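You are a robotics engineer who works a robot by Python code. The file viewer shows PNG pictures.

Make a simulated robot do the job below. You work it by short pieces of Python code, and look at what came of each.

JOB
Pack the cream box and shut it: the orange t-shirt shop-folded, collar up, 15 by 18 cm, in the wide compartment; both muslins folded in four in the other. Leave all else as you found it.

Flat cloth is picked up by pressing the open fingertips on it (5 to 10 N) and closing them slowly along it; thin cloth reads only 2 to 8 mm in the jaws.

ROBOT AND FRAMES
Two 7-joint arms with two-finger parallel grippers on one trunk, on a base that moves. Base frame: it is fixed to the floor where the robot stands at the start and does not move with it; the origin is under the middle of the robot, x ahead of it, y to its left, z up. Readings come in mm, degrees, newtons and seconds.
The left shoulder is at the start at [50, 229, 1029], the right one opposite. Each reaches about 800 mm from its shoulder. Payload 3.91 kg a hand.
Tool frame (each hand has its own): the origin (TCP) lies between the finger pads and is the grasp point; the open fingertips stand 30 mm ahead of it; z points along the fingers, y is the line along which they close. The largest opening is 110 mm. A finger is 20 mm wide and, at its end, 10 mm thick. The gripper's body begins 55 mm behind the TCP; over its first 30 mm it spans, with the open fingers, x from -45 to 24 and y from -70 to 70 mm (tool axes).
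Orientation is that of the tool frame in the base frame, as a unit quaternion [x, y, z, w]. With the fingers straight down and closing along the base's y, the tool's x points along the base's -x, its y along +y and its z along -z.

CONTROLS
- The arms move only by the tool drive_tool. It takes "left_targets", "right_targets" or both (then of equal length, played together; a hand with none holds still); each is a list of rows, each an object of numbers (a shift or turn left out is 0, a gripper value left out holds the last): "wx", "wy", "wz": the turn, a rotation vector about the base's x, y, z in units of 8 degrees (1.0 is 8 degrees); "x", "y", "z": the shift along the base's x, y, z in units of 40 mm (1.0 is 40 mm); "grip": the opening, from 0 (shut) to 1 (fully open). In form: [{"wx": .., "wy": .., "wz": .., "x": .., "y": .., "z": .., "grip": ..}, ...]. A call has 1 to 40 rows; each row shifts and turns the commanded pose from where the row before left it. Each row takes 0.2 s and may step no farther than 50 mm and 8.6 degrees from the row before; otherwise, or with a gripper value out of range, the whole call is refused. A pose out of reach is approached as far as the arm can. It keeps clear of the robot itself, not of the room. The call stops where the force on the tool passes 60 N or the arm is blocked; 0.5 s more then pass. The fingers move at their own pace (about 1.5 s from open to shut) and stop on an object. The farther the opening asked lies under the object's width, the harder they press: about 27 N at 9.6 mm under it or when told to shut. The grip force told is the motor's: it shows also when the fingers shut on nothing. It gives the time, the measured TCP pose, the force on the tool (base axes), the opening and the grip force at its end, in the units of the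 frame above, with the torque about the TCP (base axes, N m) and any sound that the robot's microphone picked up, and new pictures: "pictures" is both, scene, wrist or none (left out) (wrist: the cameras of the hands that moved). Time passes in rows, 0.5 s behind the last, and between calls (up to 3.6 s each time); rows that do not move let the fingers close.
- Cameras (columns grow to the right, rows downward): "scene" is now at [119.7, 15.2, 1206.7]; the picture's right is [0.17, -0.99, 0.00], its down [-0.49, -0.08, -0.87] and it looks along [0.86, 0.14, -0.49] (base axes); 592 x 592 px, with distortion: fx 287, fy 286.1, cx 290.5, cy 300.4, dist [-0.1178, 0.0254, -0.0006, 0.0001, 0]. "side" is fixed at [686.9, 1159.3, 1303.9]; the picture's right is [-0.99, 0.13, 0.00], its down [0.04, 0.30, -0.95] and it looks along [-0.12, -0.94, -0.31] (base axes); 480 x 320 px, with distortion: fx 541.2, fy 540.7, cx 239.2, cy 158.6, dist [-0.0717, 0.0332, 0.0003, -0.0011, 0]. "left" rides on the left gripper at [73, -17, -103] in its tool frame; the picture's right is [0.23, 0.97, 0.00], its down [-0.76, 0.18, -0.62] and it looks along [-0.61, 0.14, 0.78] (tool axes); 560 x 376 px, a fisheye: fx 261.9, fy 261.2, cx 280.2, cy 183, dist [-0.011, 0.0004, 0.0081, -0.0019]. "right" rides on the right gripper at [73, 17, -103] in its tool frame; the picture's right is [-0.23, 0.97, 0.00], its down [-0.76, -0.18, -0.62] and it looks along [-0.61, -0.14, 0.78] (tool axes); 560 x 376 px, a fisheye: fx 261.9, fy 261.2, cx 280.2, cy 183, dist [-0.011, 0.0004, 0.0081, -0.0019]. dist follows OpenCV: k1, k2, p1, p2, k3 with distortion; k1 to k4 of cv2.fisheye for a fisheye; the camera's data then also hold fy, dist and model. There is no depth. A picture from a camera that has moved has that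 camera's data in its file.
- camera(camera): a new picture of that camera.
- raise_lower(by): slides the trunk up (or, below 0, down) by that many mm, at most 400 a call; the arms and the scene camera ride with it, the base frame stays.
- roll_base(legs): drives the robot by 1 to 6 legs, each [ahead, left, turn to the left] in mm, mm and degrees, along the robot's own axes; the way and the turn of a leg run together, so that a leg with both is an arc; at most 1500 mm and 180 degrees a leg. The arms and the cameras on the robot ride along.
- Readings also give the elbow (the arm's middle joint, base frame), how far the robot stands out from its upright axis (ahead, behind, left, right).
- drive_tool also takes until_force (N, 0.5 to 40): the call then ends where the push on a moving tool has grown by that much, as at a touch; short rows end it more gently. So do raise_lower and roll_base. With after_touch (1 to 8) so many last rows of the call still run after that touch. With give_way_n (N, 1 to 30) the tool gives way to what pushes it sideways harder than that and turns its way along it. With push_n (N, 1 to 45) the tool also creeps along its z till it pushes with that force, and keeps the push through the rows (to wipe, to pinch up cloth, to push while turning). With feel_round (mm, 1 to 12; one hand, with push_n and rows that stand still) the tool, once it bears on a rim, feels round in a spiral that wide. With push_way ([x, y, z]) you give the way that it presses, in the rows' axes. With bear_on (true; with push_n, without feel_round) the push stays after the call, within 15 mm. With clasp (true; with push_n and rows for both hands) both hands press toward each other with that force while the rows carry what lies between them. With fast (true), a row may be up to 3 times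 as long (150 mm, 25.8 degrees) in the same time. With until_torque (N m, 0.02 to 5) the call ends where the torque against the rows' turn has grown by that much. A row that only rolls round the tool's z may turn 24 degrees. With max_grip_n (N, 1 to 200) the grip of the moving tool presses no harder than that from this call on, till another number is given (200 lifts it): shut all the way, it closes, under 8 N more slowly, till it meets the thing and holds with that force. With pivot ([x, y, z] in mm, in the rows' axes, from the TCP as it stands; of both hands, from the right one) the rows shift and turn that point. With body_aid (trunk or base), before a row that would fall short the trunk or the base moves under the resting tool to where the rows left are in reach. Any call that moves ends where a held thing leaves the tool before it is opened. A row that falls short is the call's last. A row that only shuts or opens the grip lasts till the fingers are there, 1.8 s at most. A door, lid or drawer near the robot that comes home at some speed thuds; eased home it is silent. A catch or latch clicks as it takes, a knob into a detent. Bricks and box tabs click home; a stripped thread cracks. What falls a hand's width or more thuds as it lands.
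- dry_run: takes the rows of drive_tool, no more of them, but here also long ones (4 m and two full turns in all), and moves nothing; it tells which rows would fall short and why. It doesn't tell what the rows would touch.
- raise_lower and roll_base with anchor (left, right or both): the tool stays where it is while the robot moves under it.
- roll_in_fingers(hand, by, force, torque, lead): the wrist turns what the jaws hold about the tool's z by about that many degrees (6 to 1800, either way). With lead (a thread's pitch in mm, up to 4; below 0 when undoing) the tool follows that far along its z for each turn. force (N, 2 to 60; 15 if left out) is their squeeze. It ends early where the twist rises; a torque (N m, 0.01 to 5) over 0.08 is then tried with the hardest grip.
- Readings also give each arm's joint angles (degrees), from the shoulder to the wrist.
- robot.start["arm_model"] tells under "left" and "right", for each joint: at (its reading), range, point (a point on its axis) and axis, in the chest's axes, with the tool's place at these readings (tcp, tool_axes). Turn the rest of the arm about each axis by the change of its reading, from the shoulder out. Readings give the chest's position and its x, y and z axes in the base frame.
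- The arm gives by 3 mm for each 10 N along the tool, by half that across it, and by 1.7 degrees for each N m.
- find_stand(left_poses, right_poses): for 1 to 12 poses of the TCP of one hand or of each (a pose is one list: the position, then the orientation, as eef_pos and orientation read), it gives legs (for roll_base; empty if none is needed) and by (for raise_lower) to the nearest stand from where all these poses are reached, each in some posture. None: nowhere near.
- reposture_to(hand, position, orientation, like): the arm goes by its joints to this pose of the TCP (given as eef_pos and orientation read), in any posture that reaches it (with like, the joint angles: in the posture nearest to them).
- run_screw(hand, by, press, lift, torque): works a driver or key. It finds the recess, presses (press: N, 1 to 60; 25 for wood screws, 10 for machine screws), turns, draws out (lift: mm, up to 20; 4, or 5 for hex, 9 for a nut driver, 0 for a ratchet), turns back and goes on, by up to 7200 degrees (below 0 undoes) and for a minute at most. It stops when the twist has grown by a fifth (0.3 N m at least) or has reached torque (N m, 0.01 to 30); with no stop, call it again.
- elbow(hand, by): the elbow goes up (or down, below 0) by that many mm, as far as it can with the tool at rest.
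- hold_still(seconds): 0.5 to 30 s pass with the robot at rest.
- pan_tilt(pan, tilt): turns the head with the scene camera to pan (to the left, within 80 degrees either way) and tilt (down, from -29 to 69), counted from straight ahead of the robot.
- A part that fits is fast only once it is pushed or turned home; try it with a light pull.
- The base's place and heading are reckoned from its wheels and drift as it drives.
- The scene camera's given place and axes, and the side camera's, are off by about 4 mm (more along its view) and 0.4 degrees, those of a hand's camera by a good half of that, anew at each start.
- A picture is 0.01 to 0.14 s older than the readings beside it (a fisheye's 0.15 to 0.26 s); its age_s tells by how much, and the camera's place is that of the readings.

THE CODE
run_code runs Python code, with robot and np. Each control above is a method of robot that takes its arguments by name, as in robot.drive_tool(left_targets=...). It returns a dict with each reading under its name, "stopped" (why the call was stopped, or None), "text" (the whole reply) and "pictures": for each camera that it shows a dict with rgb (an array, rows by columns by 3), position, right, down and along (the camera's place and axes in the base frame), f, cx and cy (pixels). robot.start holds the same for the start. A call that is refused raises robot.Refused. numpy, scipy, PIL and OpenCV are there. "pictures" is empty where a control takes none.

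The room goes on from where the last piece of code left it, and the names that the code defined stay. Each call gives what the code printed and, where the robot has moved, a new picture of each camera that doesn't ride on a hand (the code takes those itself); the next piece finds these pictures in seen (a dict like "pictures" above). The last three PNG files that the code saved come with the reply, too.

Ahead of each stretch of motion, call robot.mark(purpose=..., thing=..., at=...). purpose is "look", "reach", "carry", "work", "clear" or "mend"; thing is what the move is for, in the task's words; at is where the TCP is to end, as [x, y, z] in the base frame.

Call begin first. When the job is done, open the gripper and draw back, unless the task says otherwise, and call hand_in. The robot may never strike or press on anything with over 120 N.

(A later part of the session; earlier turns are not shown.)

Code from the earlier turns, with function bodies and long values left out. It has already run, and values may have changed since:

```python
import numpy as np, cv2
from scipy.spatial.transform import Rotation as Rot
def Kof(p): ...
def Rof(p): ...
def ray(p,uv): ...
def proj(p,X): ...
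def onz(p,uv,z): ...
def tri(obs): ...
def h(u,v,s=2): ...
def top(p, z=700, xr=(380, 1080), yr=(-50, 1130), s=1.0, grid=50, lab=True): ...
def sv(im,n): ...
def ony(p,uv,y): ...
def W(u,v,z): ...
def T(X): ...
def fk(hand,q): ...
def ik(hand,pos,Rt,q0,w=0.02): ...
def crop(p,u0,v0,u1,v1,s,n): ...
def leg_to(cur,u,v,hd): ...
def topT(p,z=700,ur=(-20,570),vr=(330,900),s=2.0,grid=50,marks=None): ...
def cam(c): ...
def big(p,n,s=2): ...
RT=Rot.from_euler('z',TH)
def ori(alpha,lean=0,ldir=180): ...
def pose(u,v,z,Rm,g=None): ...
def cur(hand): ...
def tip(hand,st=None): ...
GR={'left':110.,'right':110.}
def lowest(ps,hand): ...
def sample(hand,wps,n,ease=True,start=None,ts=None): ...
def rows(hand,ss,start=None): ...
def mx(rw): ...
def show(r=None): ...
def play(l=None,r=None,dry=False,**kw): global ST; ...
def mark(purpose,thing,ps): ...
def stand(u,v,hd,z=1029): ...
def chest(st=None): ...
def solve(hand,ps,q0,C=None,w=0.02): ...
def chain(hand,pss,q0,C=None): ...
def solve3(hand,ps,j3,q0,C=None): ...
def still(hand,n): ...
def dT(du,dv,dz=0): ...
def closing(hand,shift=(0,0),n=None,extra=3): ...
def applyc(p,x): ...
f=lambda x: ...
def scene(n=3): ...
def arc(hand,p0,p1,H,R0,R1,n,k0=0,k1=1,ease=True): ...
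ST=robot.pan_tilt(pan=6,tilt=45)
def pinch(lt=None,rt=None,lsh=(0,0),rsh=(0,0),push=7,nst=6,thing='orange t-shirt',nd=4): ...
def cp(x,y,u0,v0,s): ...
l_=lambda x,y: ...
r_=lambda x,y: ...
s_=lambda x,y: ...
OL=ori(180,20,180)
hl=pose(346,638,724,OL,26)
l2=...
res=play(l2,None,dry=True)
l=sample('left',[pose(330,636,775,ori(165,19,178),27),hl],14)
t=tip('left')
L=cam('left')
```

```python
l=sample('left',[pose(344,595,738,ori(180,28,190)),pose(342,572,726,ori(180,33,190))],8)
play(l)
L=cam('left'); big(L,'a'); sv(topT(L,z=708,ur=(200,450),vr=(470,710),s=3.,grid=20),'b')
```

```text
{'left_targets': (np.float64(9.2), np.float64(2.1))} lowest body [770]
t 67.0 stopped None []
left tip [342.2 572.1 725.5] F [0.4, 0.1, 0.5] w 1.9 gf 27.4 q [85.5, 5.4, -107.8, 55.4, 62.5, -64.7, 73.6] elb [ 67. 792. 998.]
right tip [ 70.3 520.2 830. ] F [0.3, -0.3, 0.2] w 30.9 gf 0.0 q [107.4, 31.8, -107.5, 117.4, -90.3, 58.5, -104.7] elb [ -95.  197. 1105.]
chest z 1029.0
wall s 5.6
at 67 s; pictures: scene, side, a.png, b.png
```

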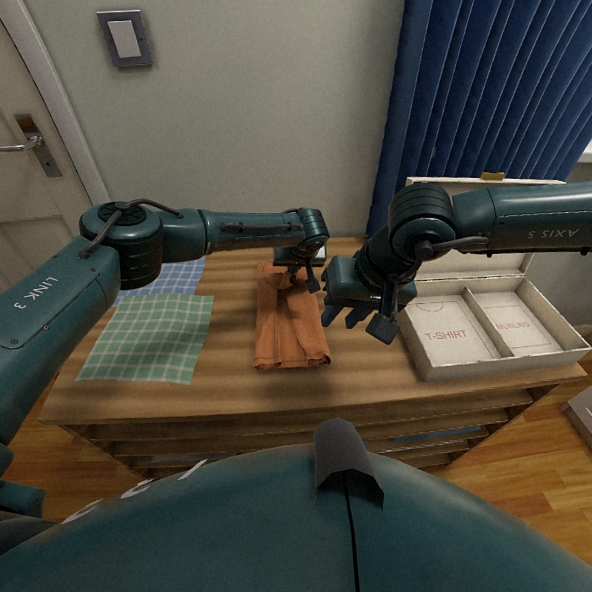

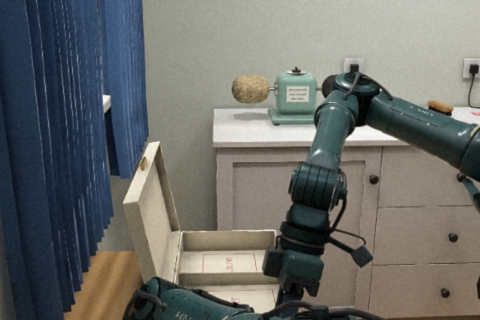

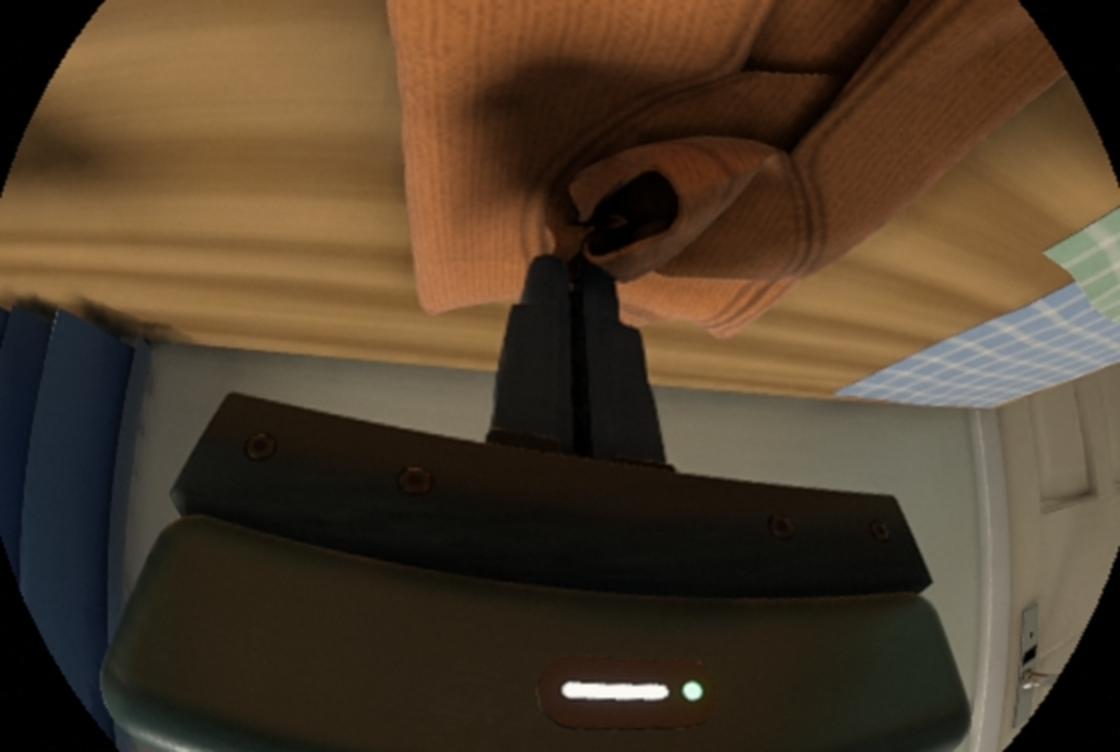

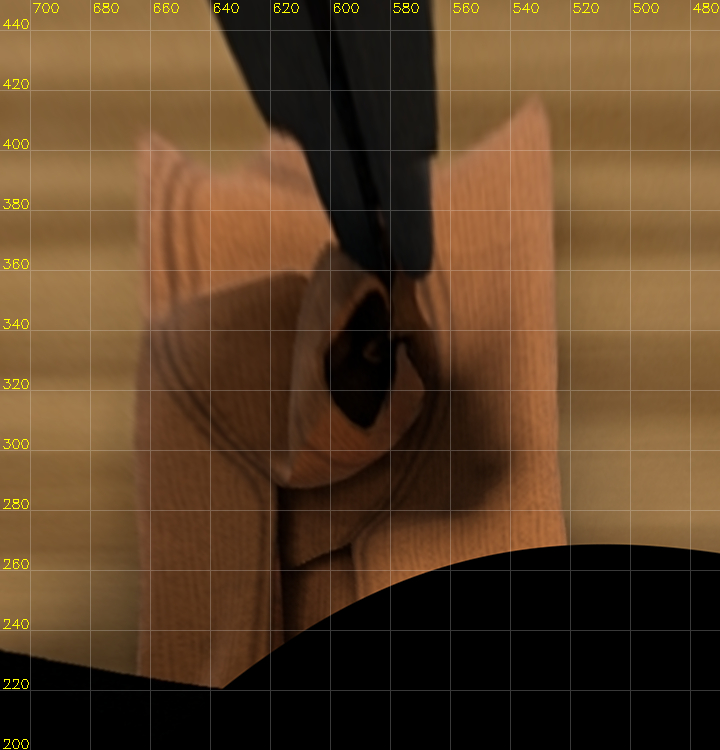

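```python
RL=cur('left')[1]
l=sample('left',[pose(341,568,724,RL,12),pose(338,562,723,RL,20),pose(330,530,724,ori(180,35,188),24),pose(320,522,750,ori(175,33,185),28),pose(215,630,835,ori(125,16,140),30)],20,ease=False,ts=[.08,.17,.4,.55,1])
res=play(l,None,dry=True)
if 'every row' in res['text']:
    mark('clear','orange t-shirt',l[-1]); play(l)
    L=cam('left'); R=cam('right'); S=scene()
    sv(np.hstack([topT(L,z=706,ur=(40,450),vr=(470,710),s=2.,grid=20),topT(R,z=706,ur=(40,450),vr=(470,710),s=2.,grid=20),topT(S,z=706,ur=(40,450),vr=(470,710),s=2.,grid=20)]),'c')
    big(L,'a')
```

```text
{'left_targets': (np.float64(29.7), np.float64(5.8))} lowest body [764]
every row is in reach
{'left_targets': (np.float64(29.7), np.float64(5.8))} lowest body [764]
t 71.5 stopped None []
left tip [215.  629.8 834.7] F [0.1, -0.2, 0.7] w 29.9 gf 0.0 q [99.8, 34.1, -100.1, 95.3, 88.6, -70.9, 17.7] elb [  51.  946. 1071.]
right tip [ 70.5 520.1 830. ] F [0.1, 0.0, 0.5] w 30.9 gf 0.0 q [107.4, 31.8, -107.5, 117.4, -90.3, 58.5, -104.7] elb [ -94.  196. 1105.]
chest z 1028.8
wall s 8.6
at 71 s; pictures: scene, side, c.png, a.png
```

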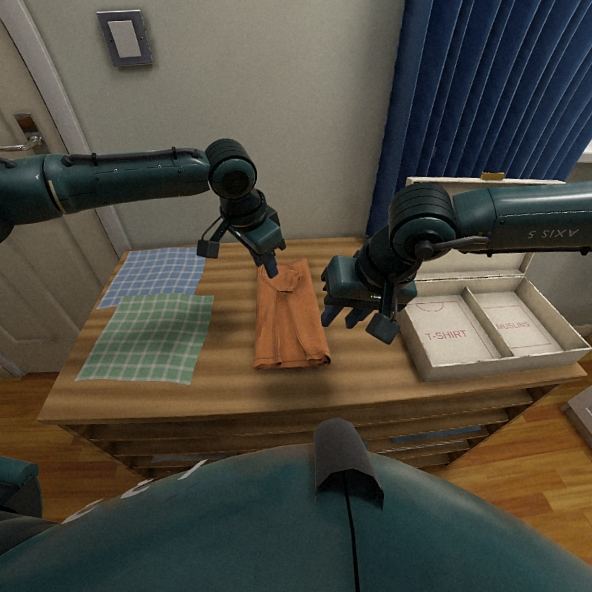

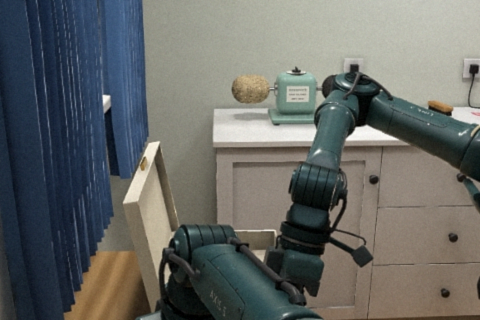

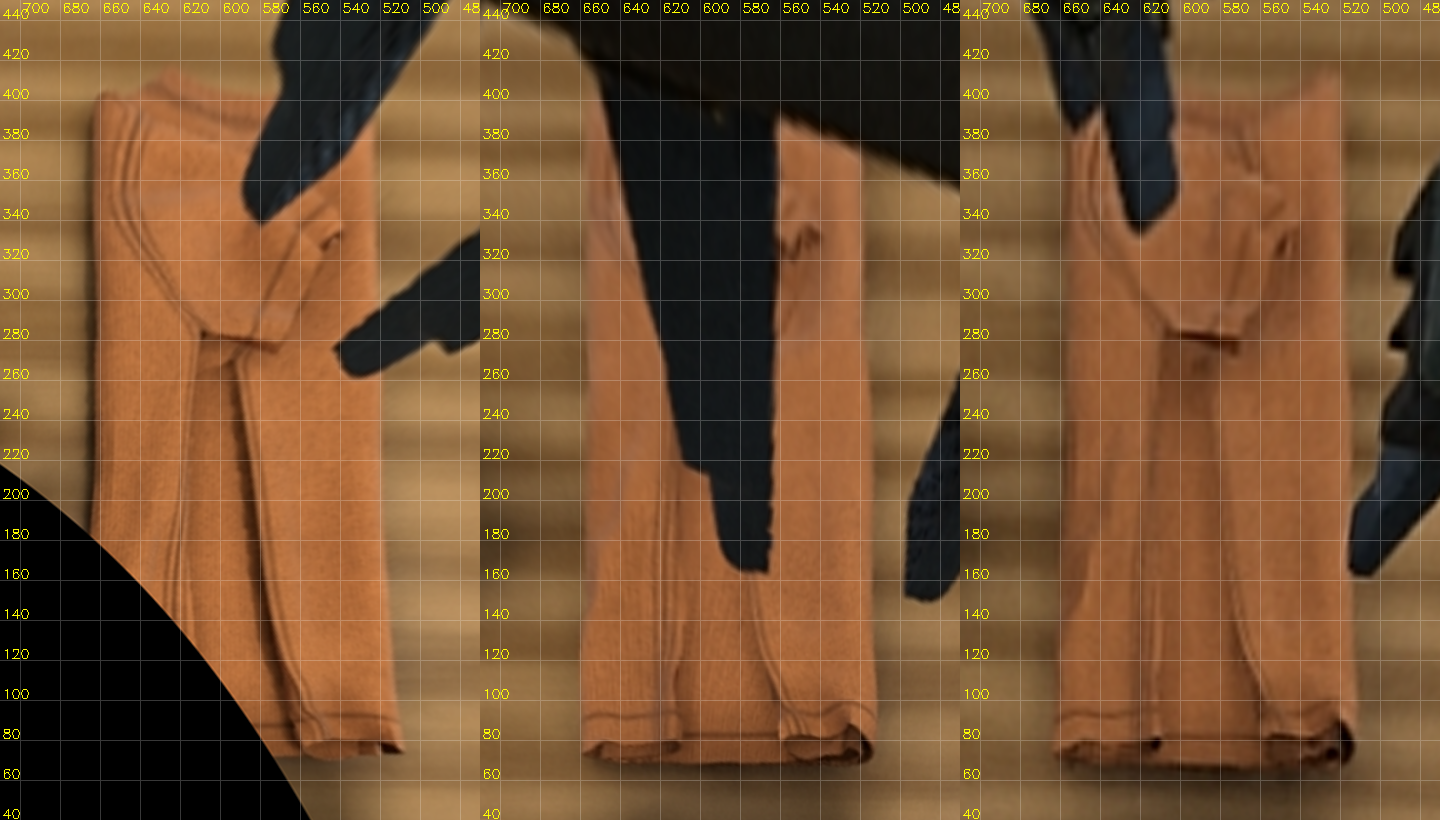

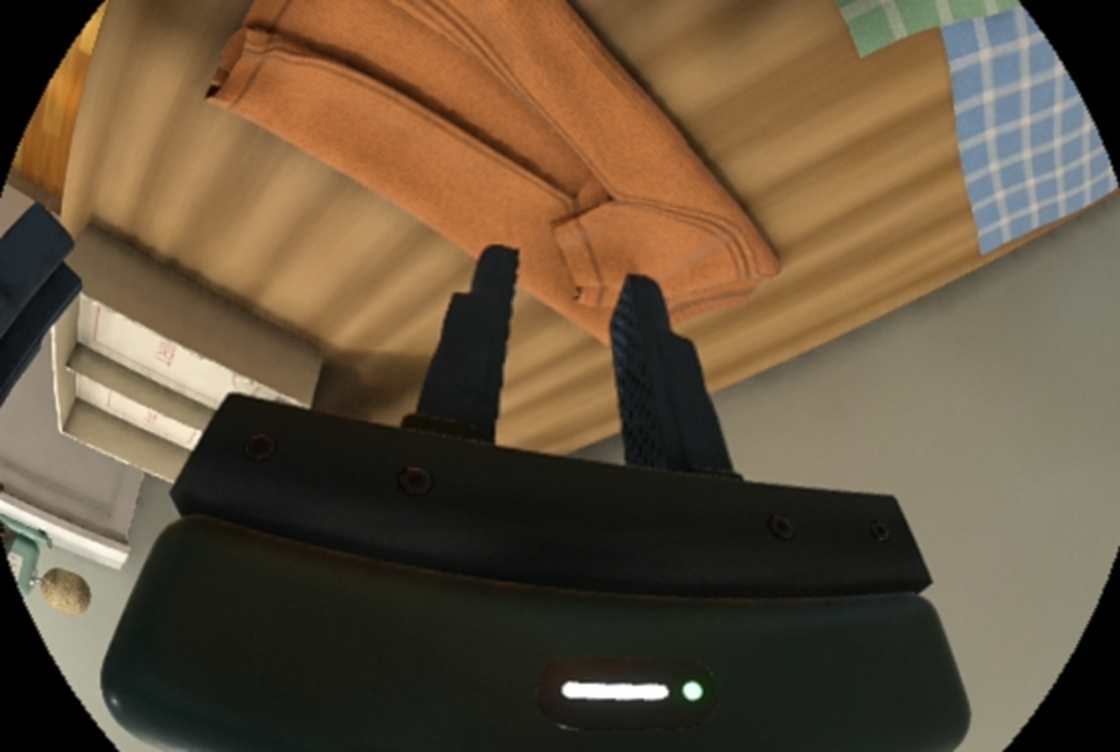

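```python
def ori2(alpha,back=0,side=0):
    """hand leans 'side' deg to the left, then 'back' deg toward the robot (about v)"""
    base=Rot.from_euler('z',alpha-180,degrees=True)*Rot.from_quat([0,1,0,0])
    return RT*Rot.from_euler('y',-back,degrees=True)*Rot.from_euler('x',-side,degrees=True)*base
OL=ori2(180,35,12); OR=ori2(180,35,-12)
print(RT.inv().apply(OL.apply([0,0,-1])).round(2))
hl=pose(81,651,745,OL,28); hr=pose(81,522,745,OR,28)
l=sample('left',[pose(110,660,790,ori2(165,30,13)),hl],14); r=sample('right',[hr],14)
EL=ori2(180,22,12); ER=ori2(180,22,-12)
l2=l+[pose(81,650,705,OL,0),pose(130,650,800,OL),pose(235,650,835,EL),pose(290,650,790,EL),pose(325,652,740,EL),pose(360,652,740,ori2(180,32,12))]
r2=r+[pose(81,523,705,OR,0),pose(130,523,800,OR),pose(235,523,835,ER),pose(290,523,790,ER),pose(325,525,740,ER),pose(360,525,740,ori2(180,32,-12))]
res=play(l2,r2,dry=True)
if 'every row' in res['text']:
    mark('reach','orange t-shirt',hl); play(l,r)
    L=cam('left'); R=cam('right')
    sv(np.hstack([topT(L,z=704,ur=(20,240),vr=(470,710),s=3,grid=20),topT(R,z=704,ur=(20,240),vr=(470,710),s=3,grid=20)]),'c'); big(L,'a'); big(R,'b')
```

```text
[-0.56  0.21  0.8 ]
{'left_targets': (np.float64(117.2), np.float64(13.0)), 'right_targets': (np.float64(117.2), np.float64(13.0))} lowest body [744, 744]
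every row is in reach
{'left_targets': (np.float64(19.6), np.float64(6.1)), 'right_targets': (np.float64(10.1), np.float64(2.4))} lowest body [784, 784]
t 74.9 stopped None []
left tip [ 80.9 651.4 744.9] F [0.5, -0.1, 0.8] w 26.9 gf 0.0 q [81.6, 41.3, -108.0, 136.1, 30.9, -79.7, 112.1] elb [ 34. 981. 987.]
right tip [ 80.3 522.2 745.2] F [0.4, 0.6, 0.5] w 27.8 gf 0.0 q [94.5, 29.4, -117.7, 125.8, -142.7, 58.3, -77.3] elb [ -77.  204. 1041.]
chest z 1029.2
wall s 1.8
at 75 s; pictures: scene, side, c.png, a.png, b.png
```

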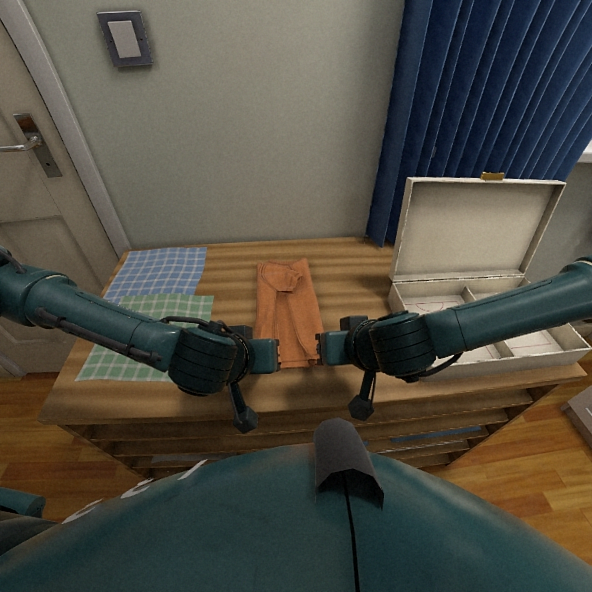

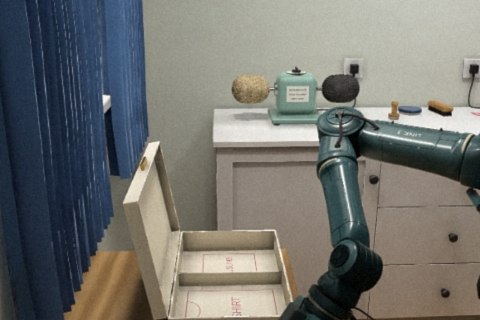

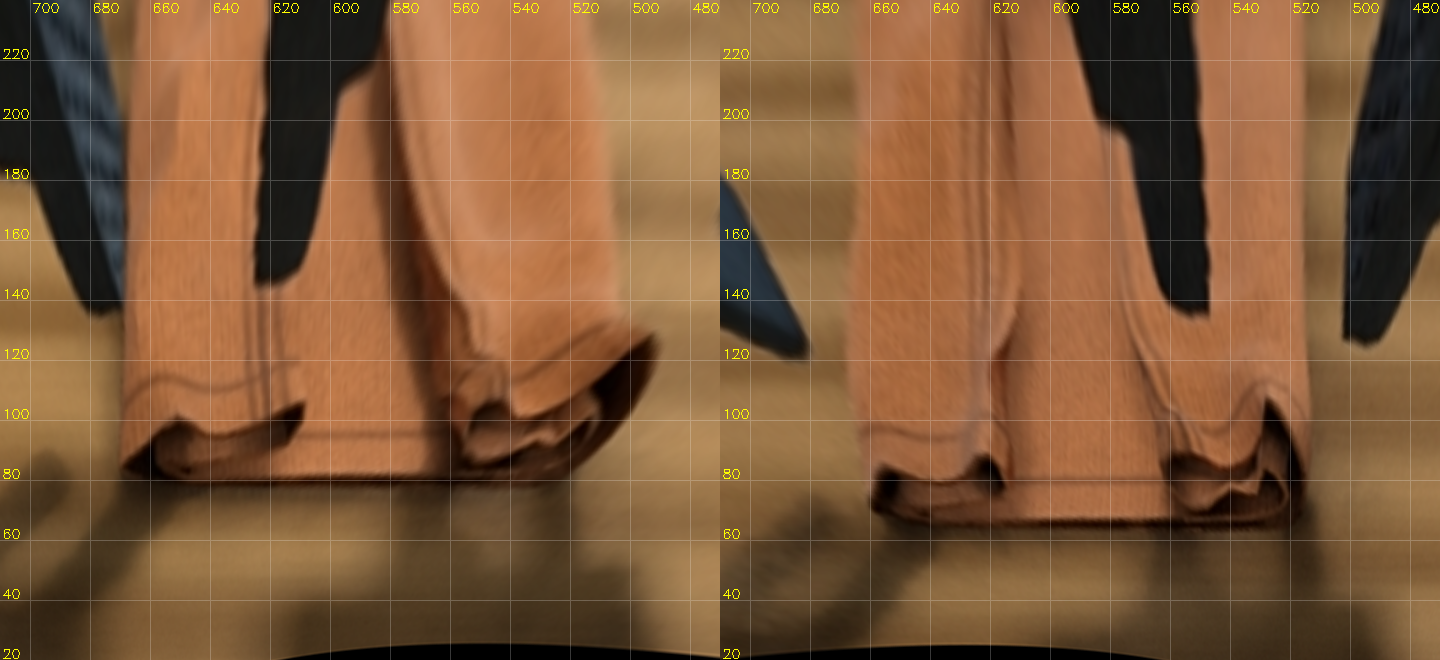

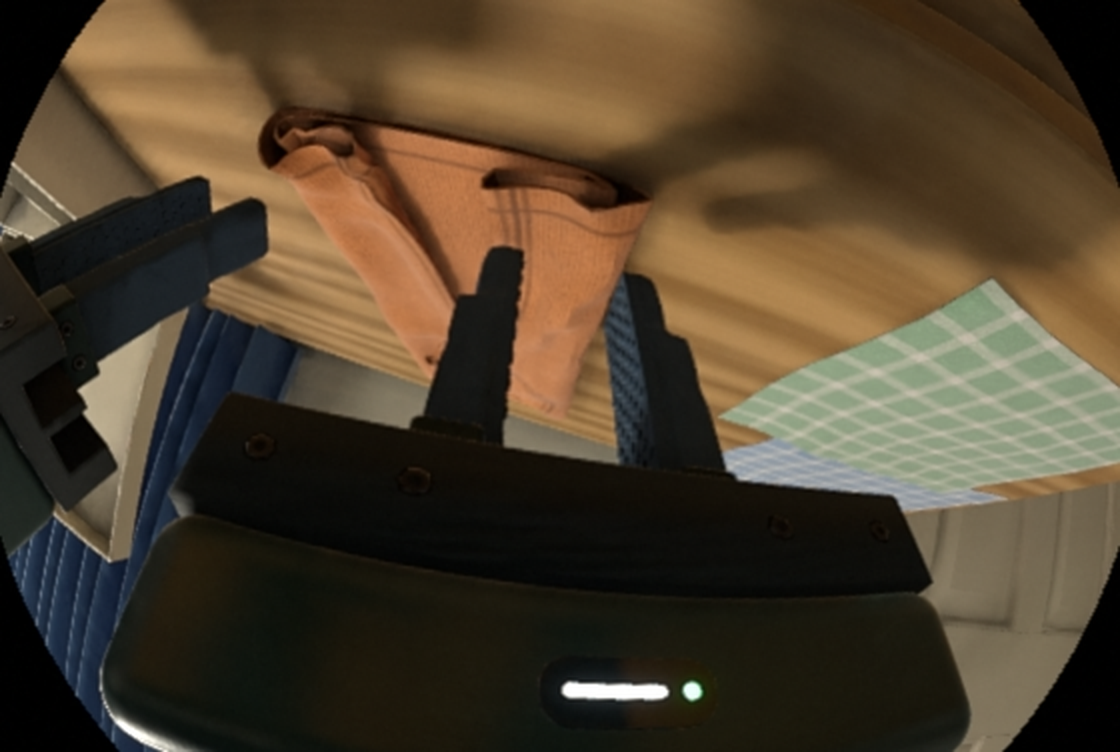

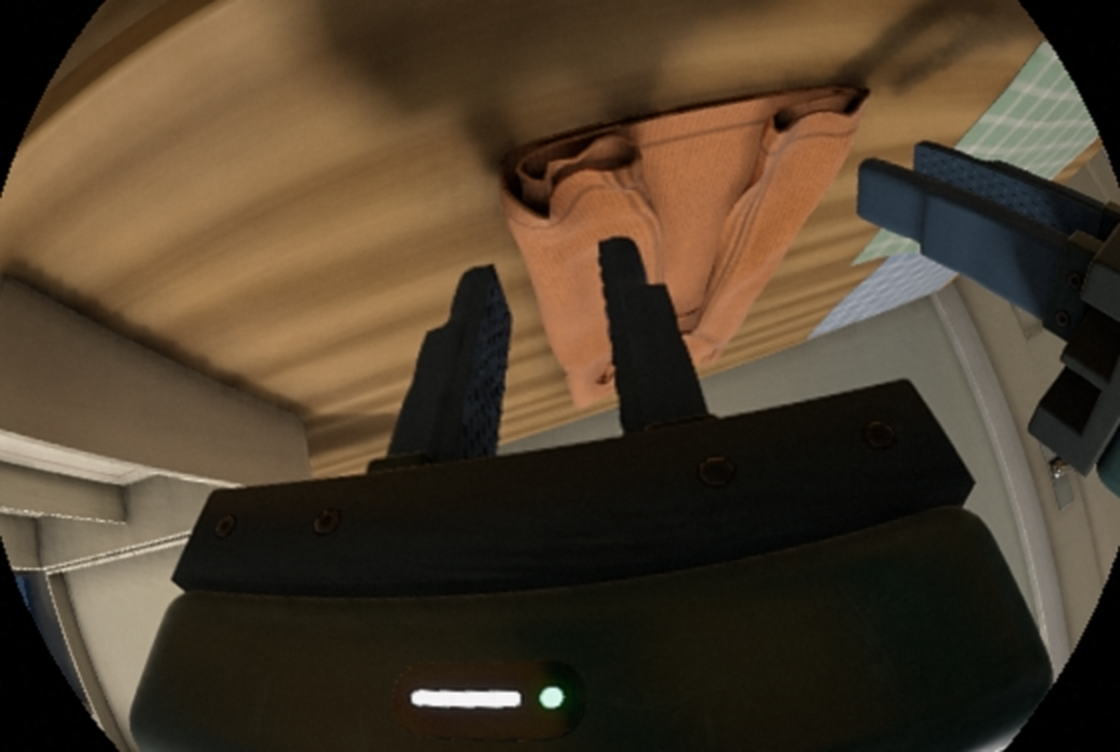

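```python
pinch(pose(92,658,721,OL),pose(83,525,719,OR))
L=cam('left'); R=cam('right'); big(L,'a'); big(R,'b')
```

```text
{'left_targets': (np.float64(9.4), np.float64(0.1)), 'right_targets': (np.float64(9.1), np.float64(0.1))} lowest body [760, 758]
t 76.1 stopped None []
left tip [ 92.4 657.9 720.6] F [0.4, -0.2, 0.5] w 26.9 gf 0.0 q [78.8, 42.4, -109.5, 132.7, 27.0, -76.5, 111.4] elb [ 30. 987. 975.]
right tip [ 82.8 524.9 718.5] F [0.2, 0.5, 0.9] w 27.8 gf 0.0 q [90.6, 28.2, -119.0, 122.9, -147.0, 57.2, -76.7] elb [ -74.  209. 1022.]
chest z 1029.2
wall s 1.4
{'left_targets': (np.float64(0.0), np.float64(0.0)), 'right_targets': (np.float64(0.0), np.float64(0.0))} lowest body [760, 758]
t 85.1 stopped None []
left tip [ 92.1 656.3 710.2] F [0.6, -2.1, 6.7] w 6.7 gf 4.9 q [76.9, 42.3, -109.9, 131.6, 24.8, -75.3, 111.4] elb [ 28. 987. 967.]
right tip [ 83.  525.9 706.4] F [0.0, 1.2, 6.6] w 6.1 gf 3.5 q [88.3, 28.0, -119.3, 121.7, -150.0, 56.8, -76.0] elb [ -73.  210. 1011.]
chest z 1028.9
wall s 34.4
at 85 s; pictures: scene, side, a.png, b.png
```

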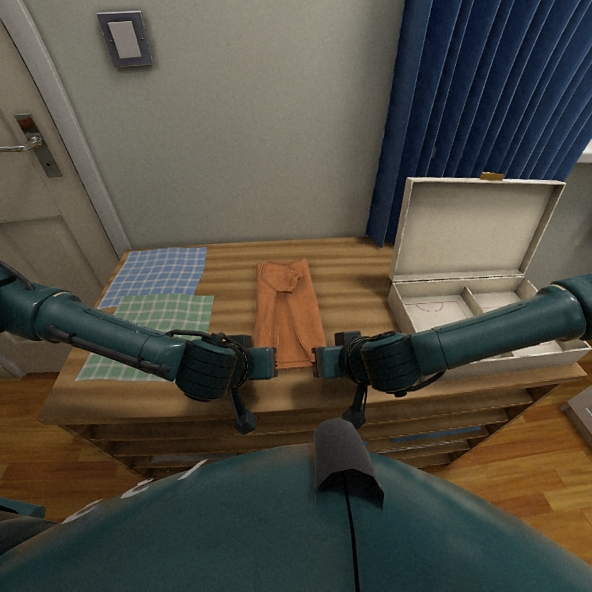

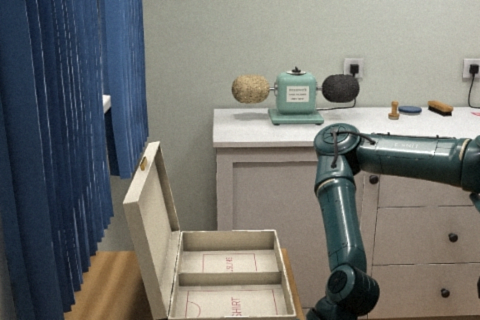

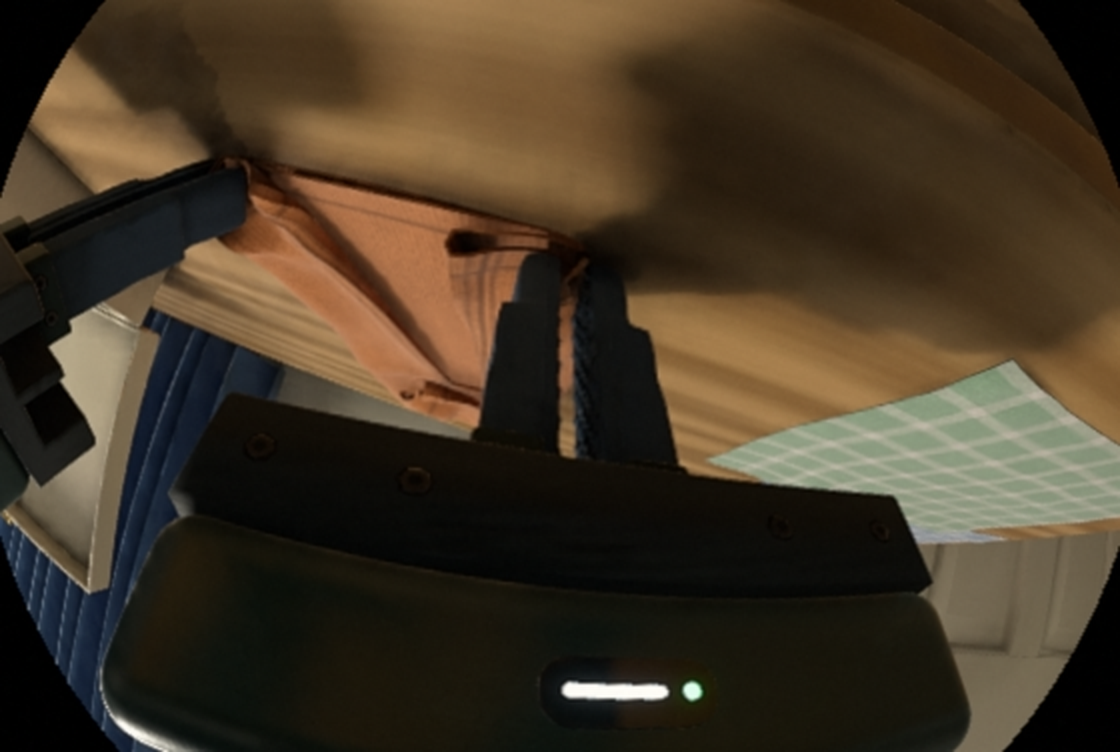

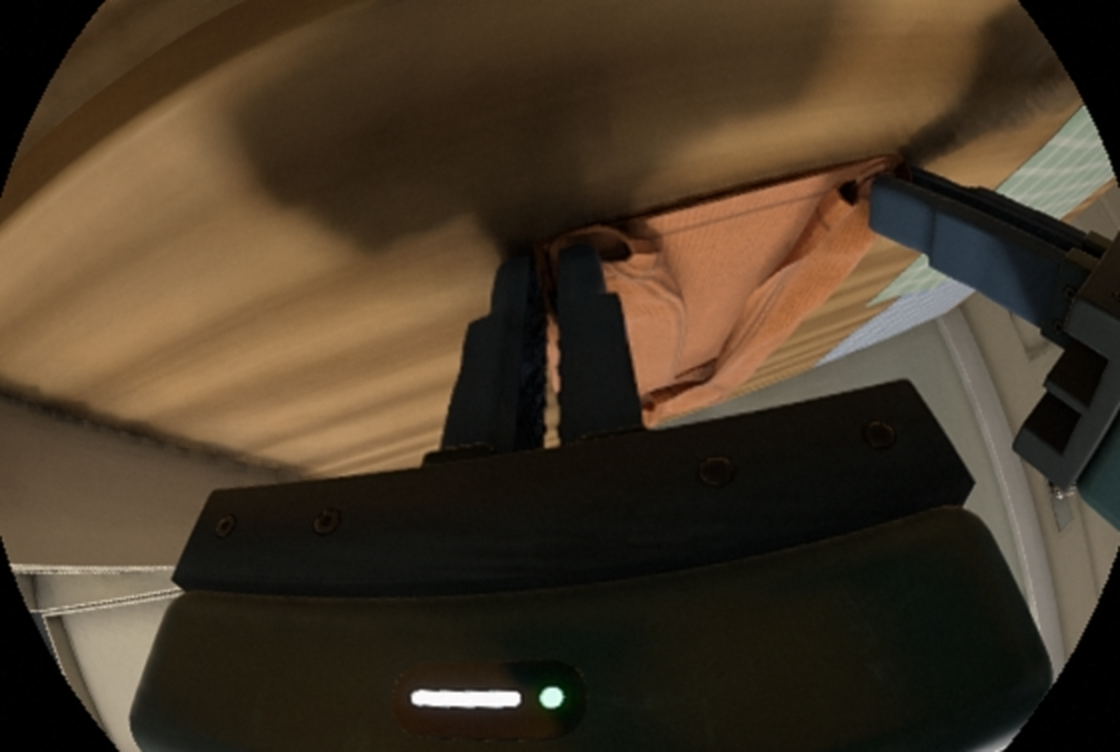

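```python
print(ST['text']); print(GR)
GR0=dict(GR); GR['left']=28.; print(rows('left',still('left',6)+closing('left',(0,0),6))); GR.update(GR0)
```

```text
clock: 85.1
left_eef_pos: [564.1, 661.0, 734.1]
left_orientation: [0.075, 0.945, -0.118, 0.295]
left_force: [0.6, -2.1, 6.7]
left_mean force: [0.15, -0.73, 6.07]
left_moment: [-0.11, 0.06, -0.02]
left_grip_width: 6.7
left_grasp_force: 4.9
left_joint angles: [76.9, 42.3, -109.9, 131.6, 24.8, -75.3, 111.4]
left_elbow: [546.8, 988.0, 966.9]
right_eef_pos: [541.7, 519.2, 730.2]
right_orientation: [0.01, 0.947, 0.088, 0.308]
right_force: [0.0, 1.2, 6.6]
right_mean force: [-0.1, 0.65, 6.08]
right_moment: [-0.01, 0.05, -0.04]
right_grip_width: 6.1
right_grasp_force: 3.5
right_joint angles: [88.3, 28.0, -119.3, 121.7, -150.0, 56.8, -76.0]
right_elbow: [375.0, 224.2, 1010.9]
left joints allow a turn about the tool's z of: [320.0, -140.0]
right joints allow a turn about the tool's z of: [310.0, -130.0]
trunk travel left (down, up): [-249.0, 254.0]
robot x, y, heading: [157.1, 663.0, -16.0]
stands out: [440.0, 300.0, 490.0, 430.0]
chest position: [155.5, 660.9, 1028.9]
chest axes: [[0.9604, -0.2785, 0.0008], [0.2785, 0.9604, 0.0002], [-0.0008, 0.0, 1.0]]
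head pan, tilt: [6.1, 44.9]
{'left': np.float64(0.0), 'right': np.float64(0.0)}
[{'x': 0.0, 'y': 0.0, 'z': 0.0, 'wx': 0.0, 'wy': 0.0, 'wz': 0.0}, {'x': 0.0, 'y': 0.0, 'z': 0.0, 'wx': 0.0, 'wy': 0.0, 'wz': 0.0}, {'x': 0.0, 'y': 0.0, 'z': 0.0, 'wx': 0.0, 'wy': 0.0, 'wz': 0.0}, {'x': 0.0, 'y': 0.0, 'z': 0.0, 'wx': 0.0, 'wy': 0.0, 'wz': 0.0}, {'x': 0.0, 'y': 0.0, 'z': 0.0, 'wx': 0.0, 'wy': 0.0, 'wz': 0.0}, {'x': 0.0, 'y': 0.0, 'z': 0.0, 'wx': 0.0, 'wy': 0.0, 'wz': 0.0}, {'x': 0.0, 'y': 0.0, 'z': 0.0, 'wx': 0.0, 'wy': 0.0, 'wz': 0.0, 'grip': 0.21212121212121215}, {'x': 0.0, 'y': 0.0, 'z': 0.0, 'wx': 0.0, 'wy': 0.0, 'wz': 0.0, 'grip': 0.1696969696969697}, {'x': 0.0, 'y': 0.0, 'z': 0.0, 'wx': 0.0, 'wy': 0.0, 'wz': 0.0, 'grip': 0.12727272727272726}, {'x': 0.0, 'y': 0.0, 'z': 0.0, 'wx': 0.0, 'wy': 0.0, 'wz': 0.0, 'grip': 0.08484848484848485}, {'x': 0.0, 'y': 0.0, 'z': 0.0, 'wx': 0.0, 'wy': 0.0, 'wz': 0.0, 'grip': 0.04242424242424242}, {'x': 0.0, 'y': 0.0, 'z': 0.0, 'wx': 0.0, 'wy': 0.0, 'wz': 0.0, 'grip': 0.0}, {'x': 0.0, 'y': 0.0, 'z': 0.0, 'wx': 0.0, 'wy': 0.0, 'wz': 0.0}, {'x': 0.0, 'y': 0.0, 'z': 0.0, 'wx': 0.0, 'wy': 0.0, 'wz': 0.0}, {'x': 0.0, 'y': 0.0, 'z': 0.0, 'wx': 0.0, 'wy': 0.0, 'wz': 0.0}]
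at 85 s; pictures: none, as the robot has not moved
```

```python
mark('work','orange t-shirt',cur('left'))
ST=robot.drive_tool(left_targets=[dict(grip=0.0),dict(grip=0.0)],right_targets=[dict(grip=0.0),dict(grip=0.0)]); show()
L=cam('left'); R=cam('right'); crop(L,200,90,340,180,7,'a'); crop(R,220,85,360,175,7,'b')
```

```text
t 85.6 stopped None []
left tip [ 92.1 656.3 710.2] F [0.5, -2.1, 6.7] w 6.7 gf 4.2 q [76.9, 42.3, -109.9, 131.6, 24.8, -75.3, 111.4] elb [ 28. 987. 967.]
right tip [ 83.  526.  706.3] F [0.2, 1.2, 6.6] w 6.1 gf 3.9 q [88.3, 28.0, -119.3, 121.7, -150.0, 56.8, -76.1] elb [ -73.  210. 1011.]
chest z 1028.9
at 86 s; pictures: scene, side, a.png, b.png
```

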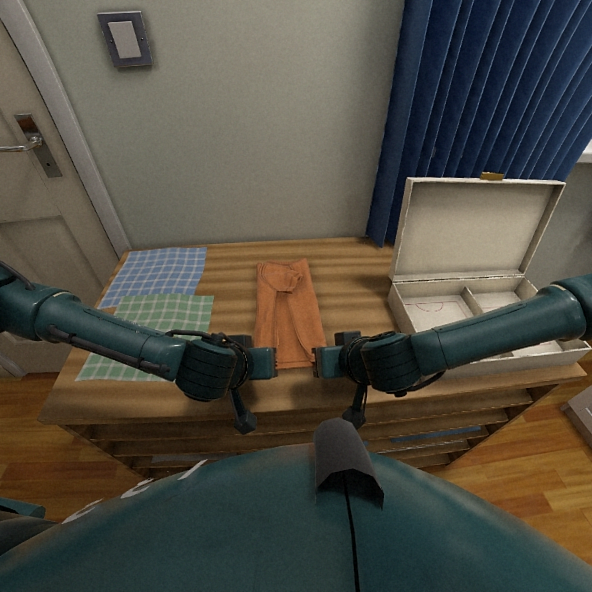

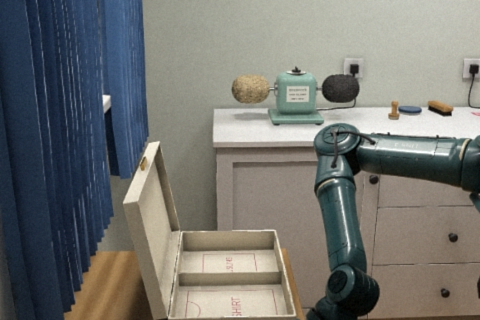

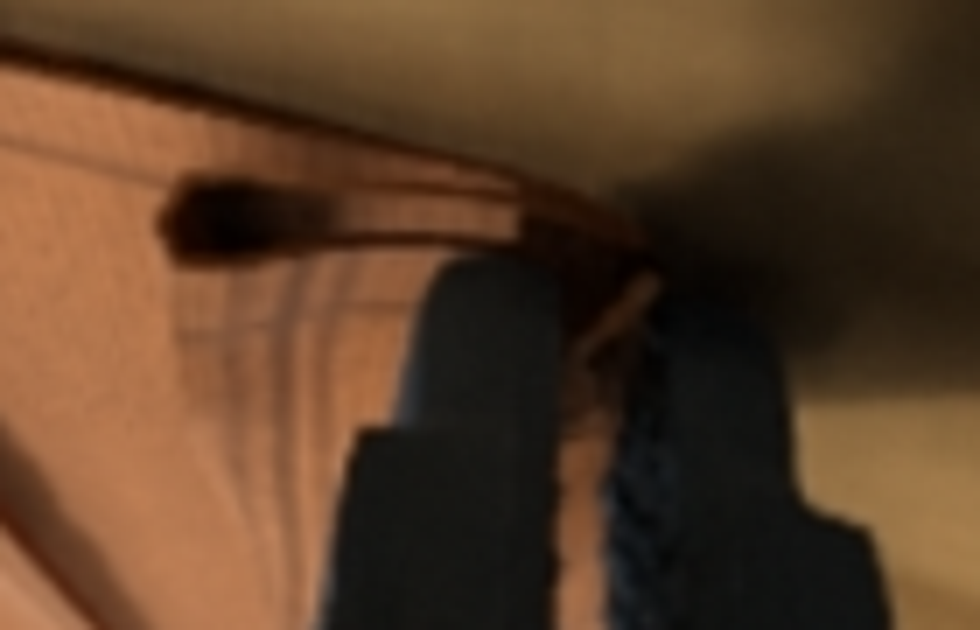

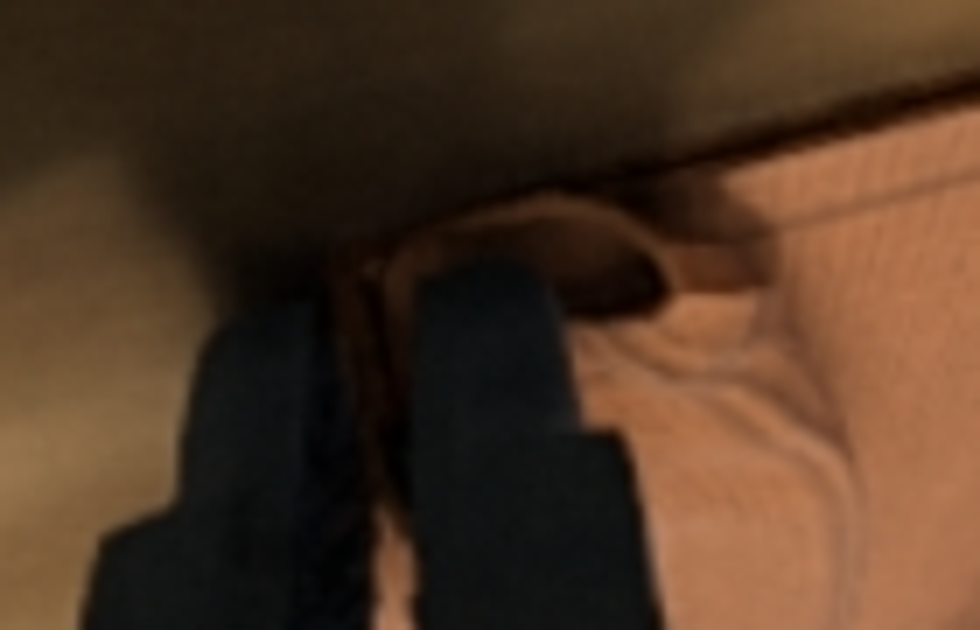

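```python
ST=robot.drive_tool(left_targets=[dict(grip=0.0),dict(grip=0.0)],right_targets=[dict(grip=0.0),dict(grip=0.0)],max_grip_n=25); show()
```

```text
t 86.1 stopped None []
left tip [ 92.1 656.4 710.2] F [0.6, -2.1, 6.8] w 6.7 gf 4.8 q [76.9, 42.3, -109.9, 131.6, 24.8, -75.3, 111.4] elb [ 28. 987. 967.]
right tip [ 83.  526.  706.3] F [0.1, 1.1, 6.6] w 6.1 gf 3.3 q [88.3, 28.0, -119.3, 121.7, -150.0, 56.8, -76.1] elb [ -73.  210. 1011.]
chest z 1028.9
at 86 s; pictures: scene, side
```

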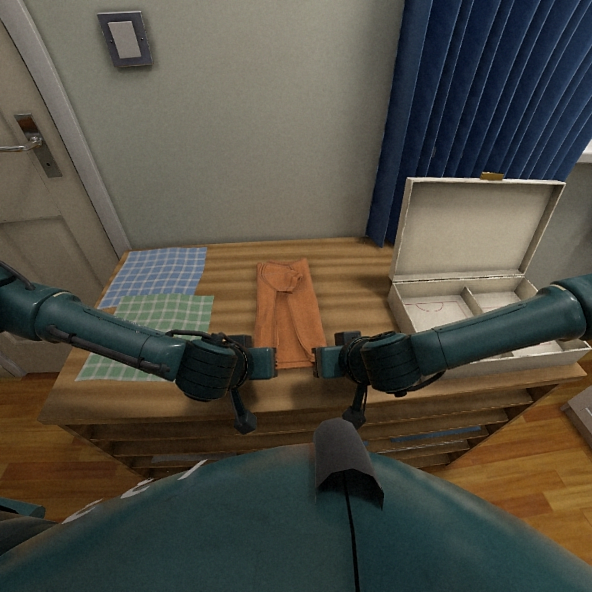

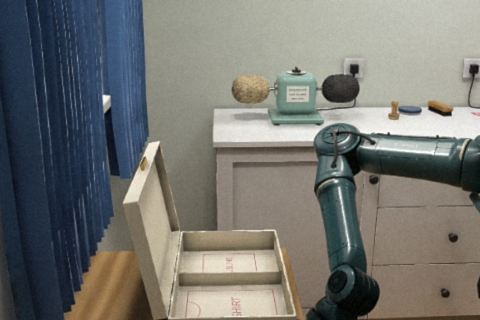

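```python
rw=[dict(grip=13/110),dict(grip=0.0),dict(grip=0.0)]
ST=robot.drive_tool(left_targets=rw,right_targets=rw,max_grip_n=200,push_n=7,push_way=[0,0,-1]); show()
L=cam('left'); R=cam('right'); crop(L,200,90,340,180,7,'a'); crop(R,220,85,360,175,7,'b')
```

```text
t 92.3 stopped None []
left tip [ 92.1 656.4 710.3] F [0.6, -0.9, 6.4] w 5.4 gf 4.4 q [76.8, 42.1, -109.7, 131.5, 24.8, -75.7, 111.4] elb [ 28. 987. 967.]
right tip [ 83.3 526.2 706.3] F [-0.1, 1.8, 8.3] w 5.0 gf 5.8 q [88.3, 28.1, -119.2, 121.5, -149.4, 56.3, -76.5] elb [ -74.  209. 1011.]
chest z 1029.0
at 92 s; pictures: scene, side, a.png, b.png
```

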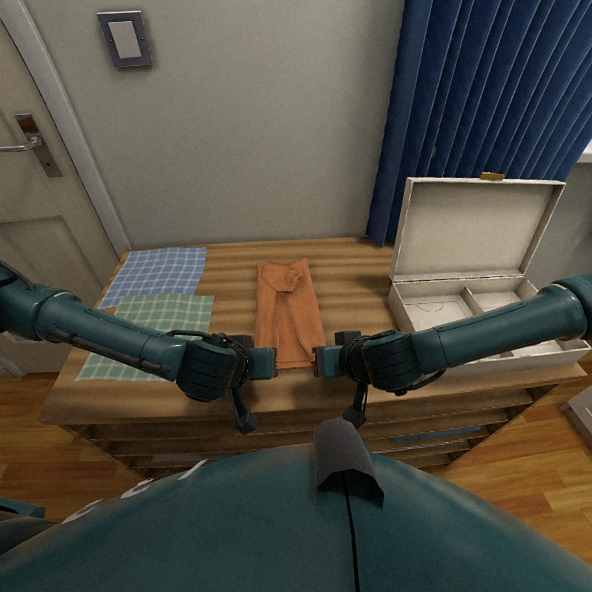

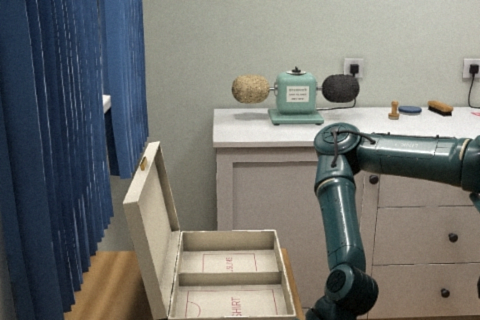

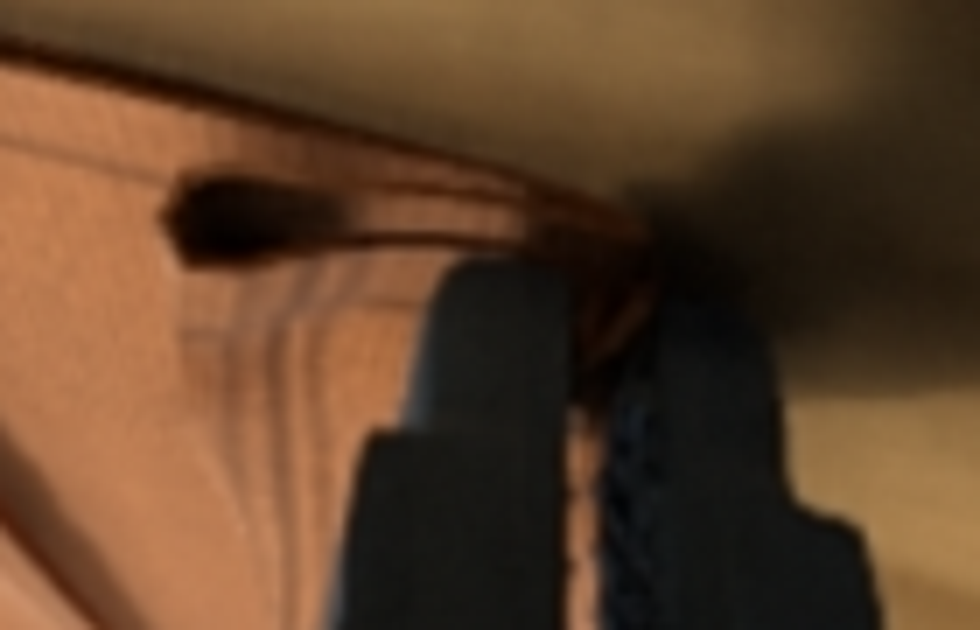

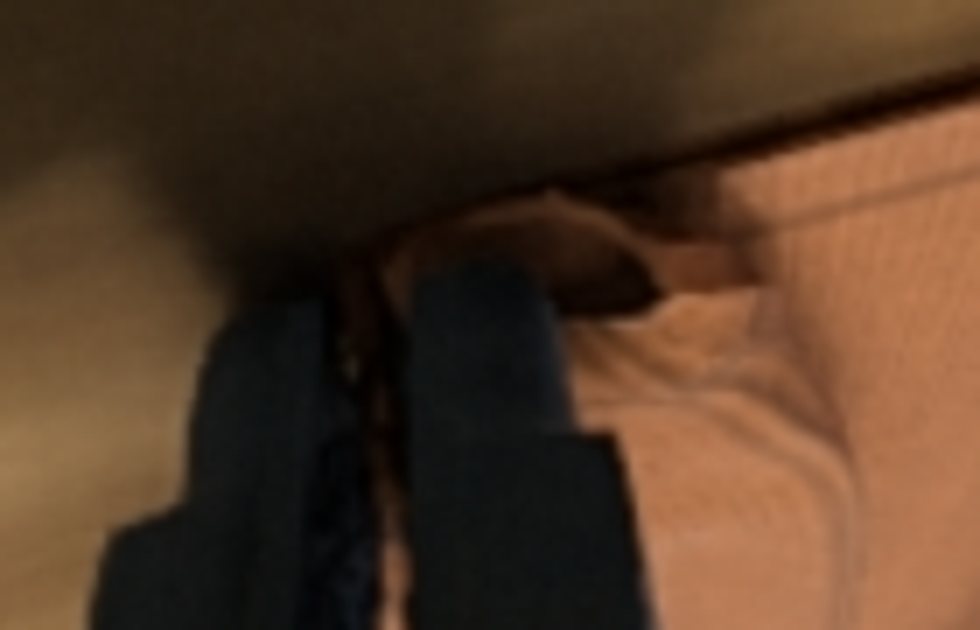

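```python
def gr(g,du=0.6,dv=0): 
    d=dT(du,dv)/40; return dict(x=float(d[0]),y=float(d[1]),grip=g/110)
rw=[gr(9),gr(9),gr(9),gr(4.5),gr(0),gr(0,0),gr(0,0),gr(0,0)]
ST=robot.drive_tool(left_targets=rw,right_targets=rw,push_n=5,push_way=[0,0,-1]); show()
```

```text
t 99.0 stopped None []
left tip [ 94.4 656.9 710.2] F [-0.4, 0.0, 5.0] w 2.4 gf 26.7 q [76.8, 42.0, -109.5, 131.2, 25.2, -75.9, 111.2] elb [ 29. 986. 967.]
right tip [ 85.6 525.5 706.5] F [0.3, 1.8, 4.9] w 5.4 gf 4.2 q [88.4, 27.9, -119.1, 121.2, -149.2, 56.6, -76.6] elb [ -73.  210. 1011.]
chest z 1028.9
at 99 s; pictures: scene, side
```

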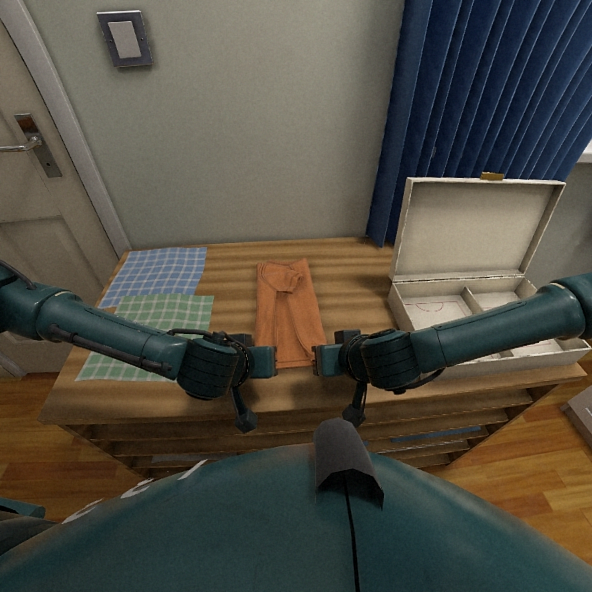

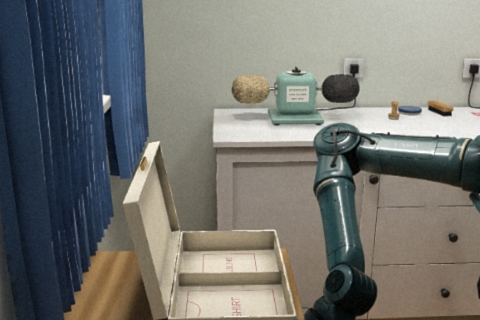

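```python
ST=robot.drive_tool(right_targets=[dict(grip=10/110),dict(grip=0.0),dict(grip=0.0)]); show()
GR.update(left=0.,right=0.)
L=cam('left'); R=cam('right'); crop(L,200,90,340,180,7,'a'); crop(R,220,85,360,175,7,'b')
```

```text
t 109.8 stopped None []
left tip [ 94.5 656.9 710.2] F [-0.6, 0.1, 5.4] w 2.4 gf 27.1 q [76.8, 42.0, -109.5, 131.2, 25.2, -75.9, 111.2] elb [ 29. 986. 967.]
right tip [ 85.6 525.3 707.1] F [0.8, 0.8, 1.9] w 3.8 gf 8.9 q [88.3, 28.1, -119.1, 121.4, -149.6, 56.7, -76.5] elb [ -74.  209. 1011.]
chest z 1028.9
at 110 s; pictures: scene, side, a.png, b.png
```

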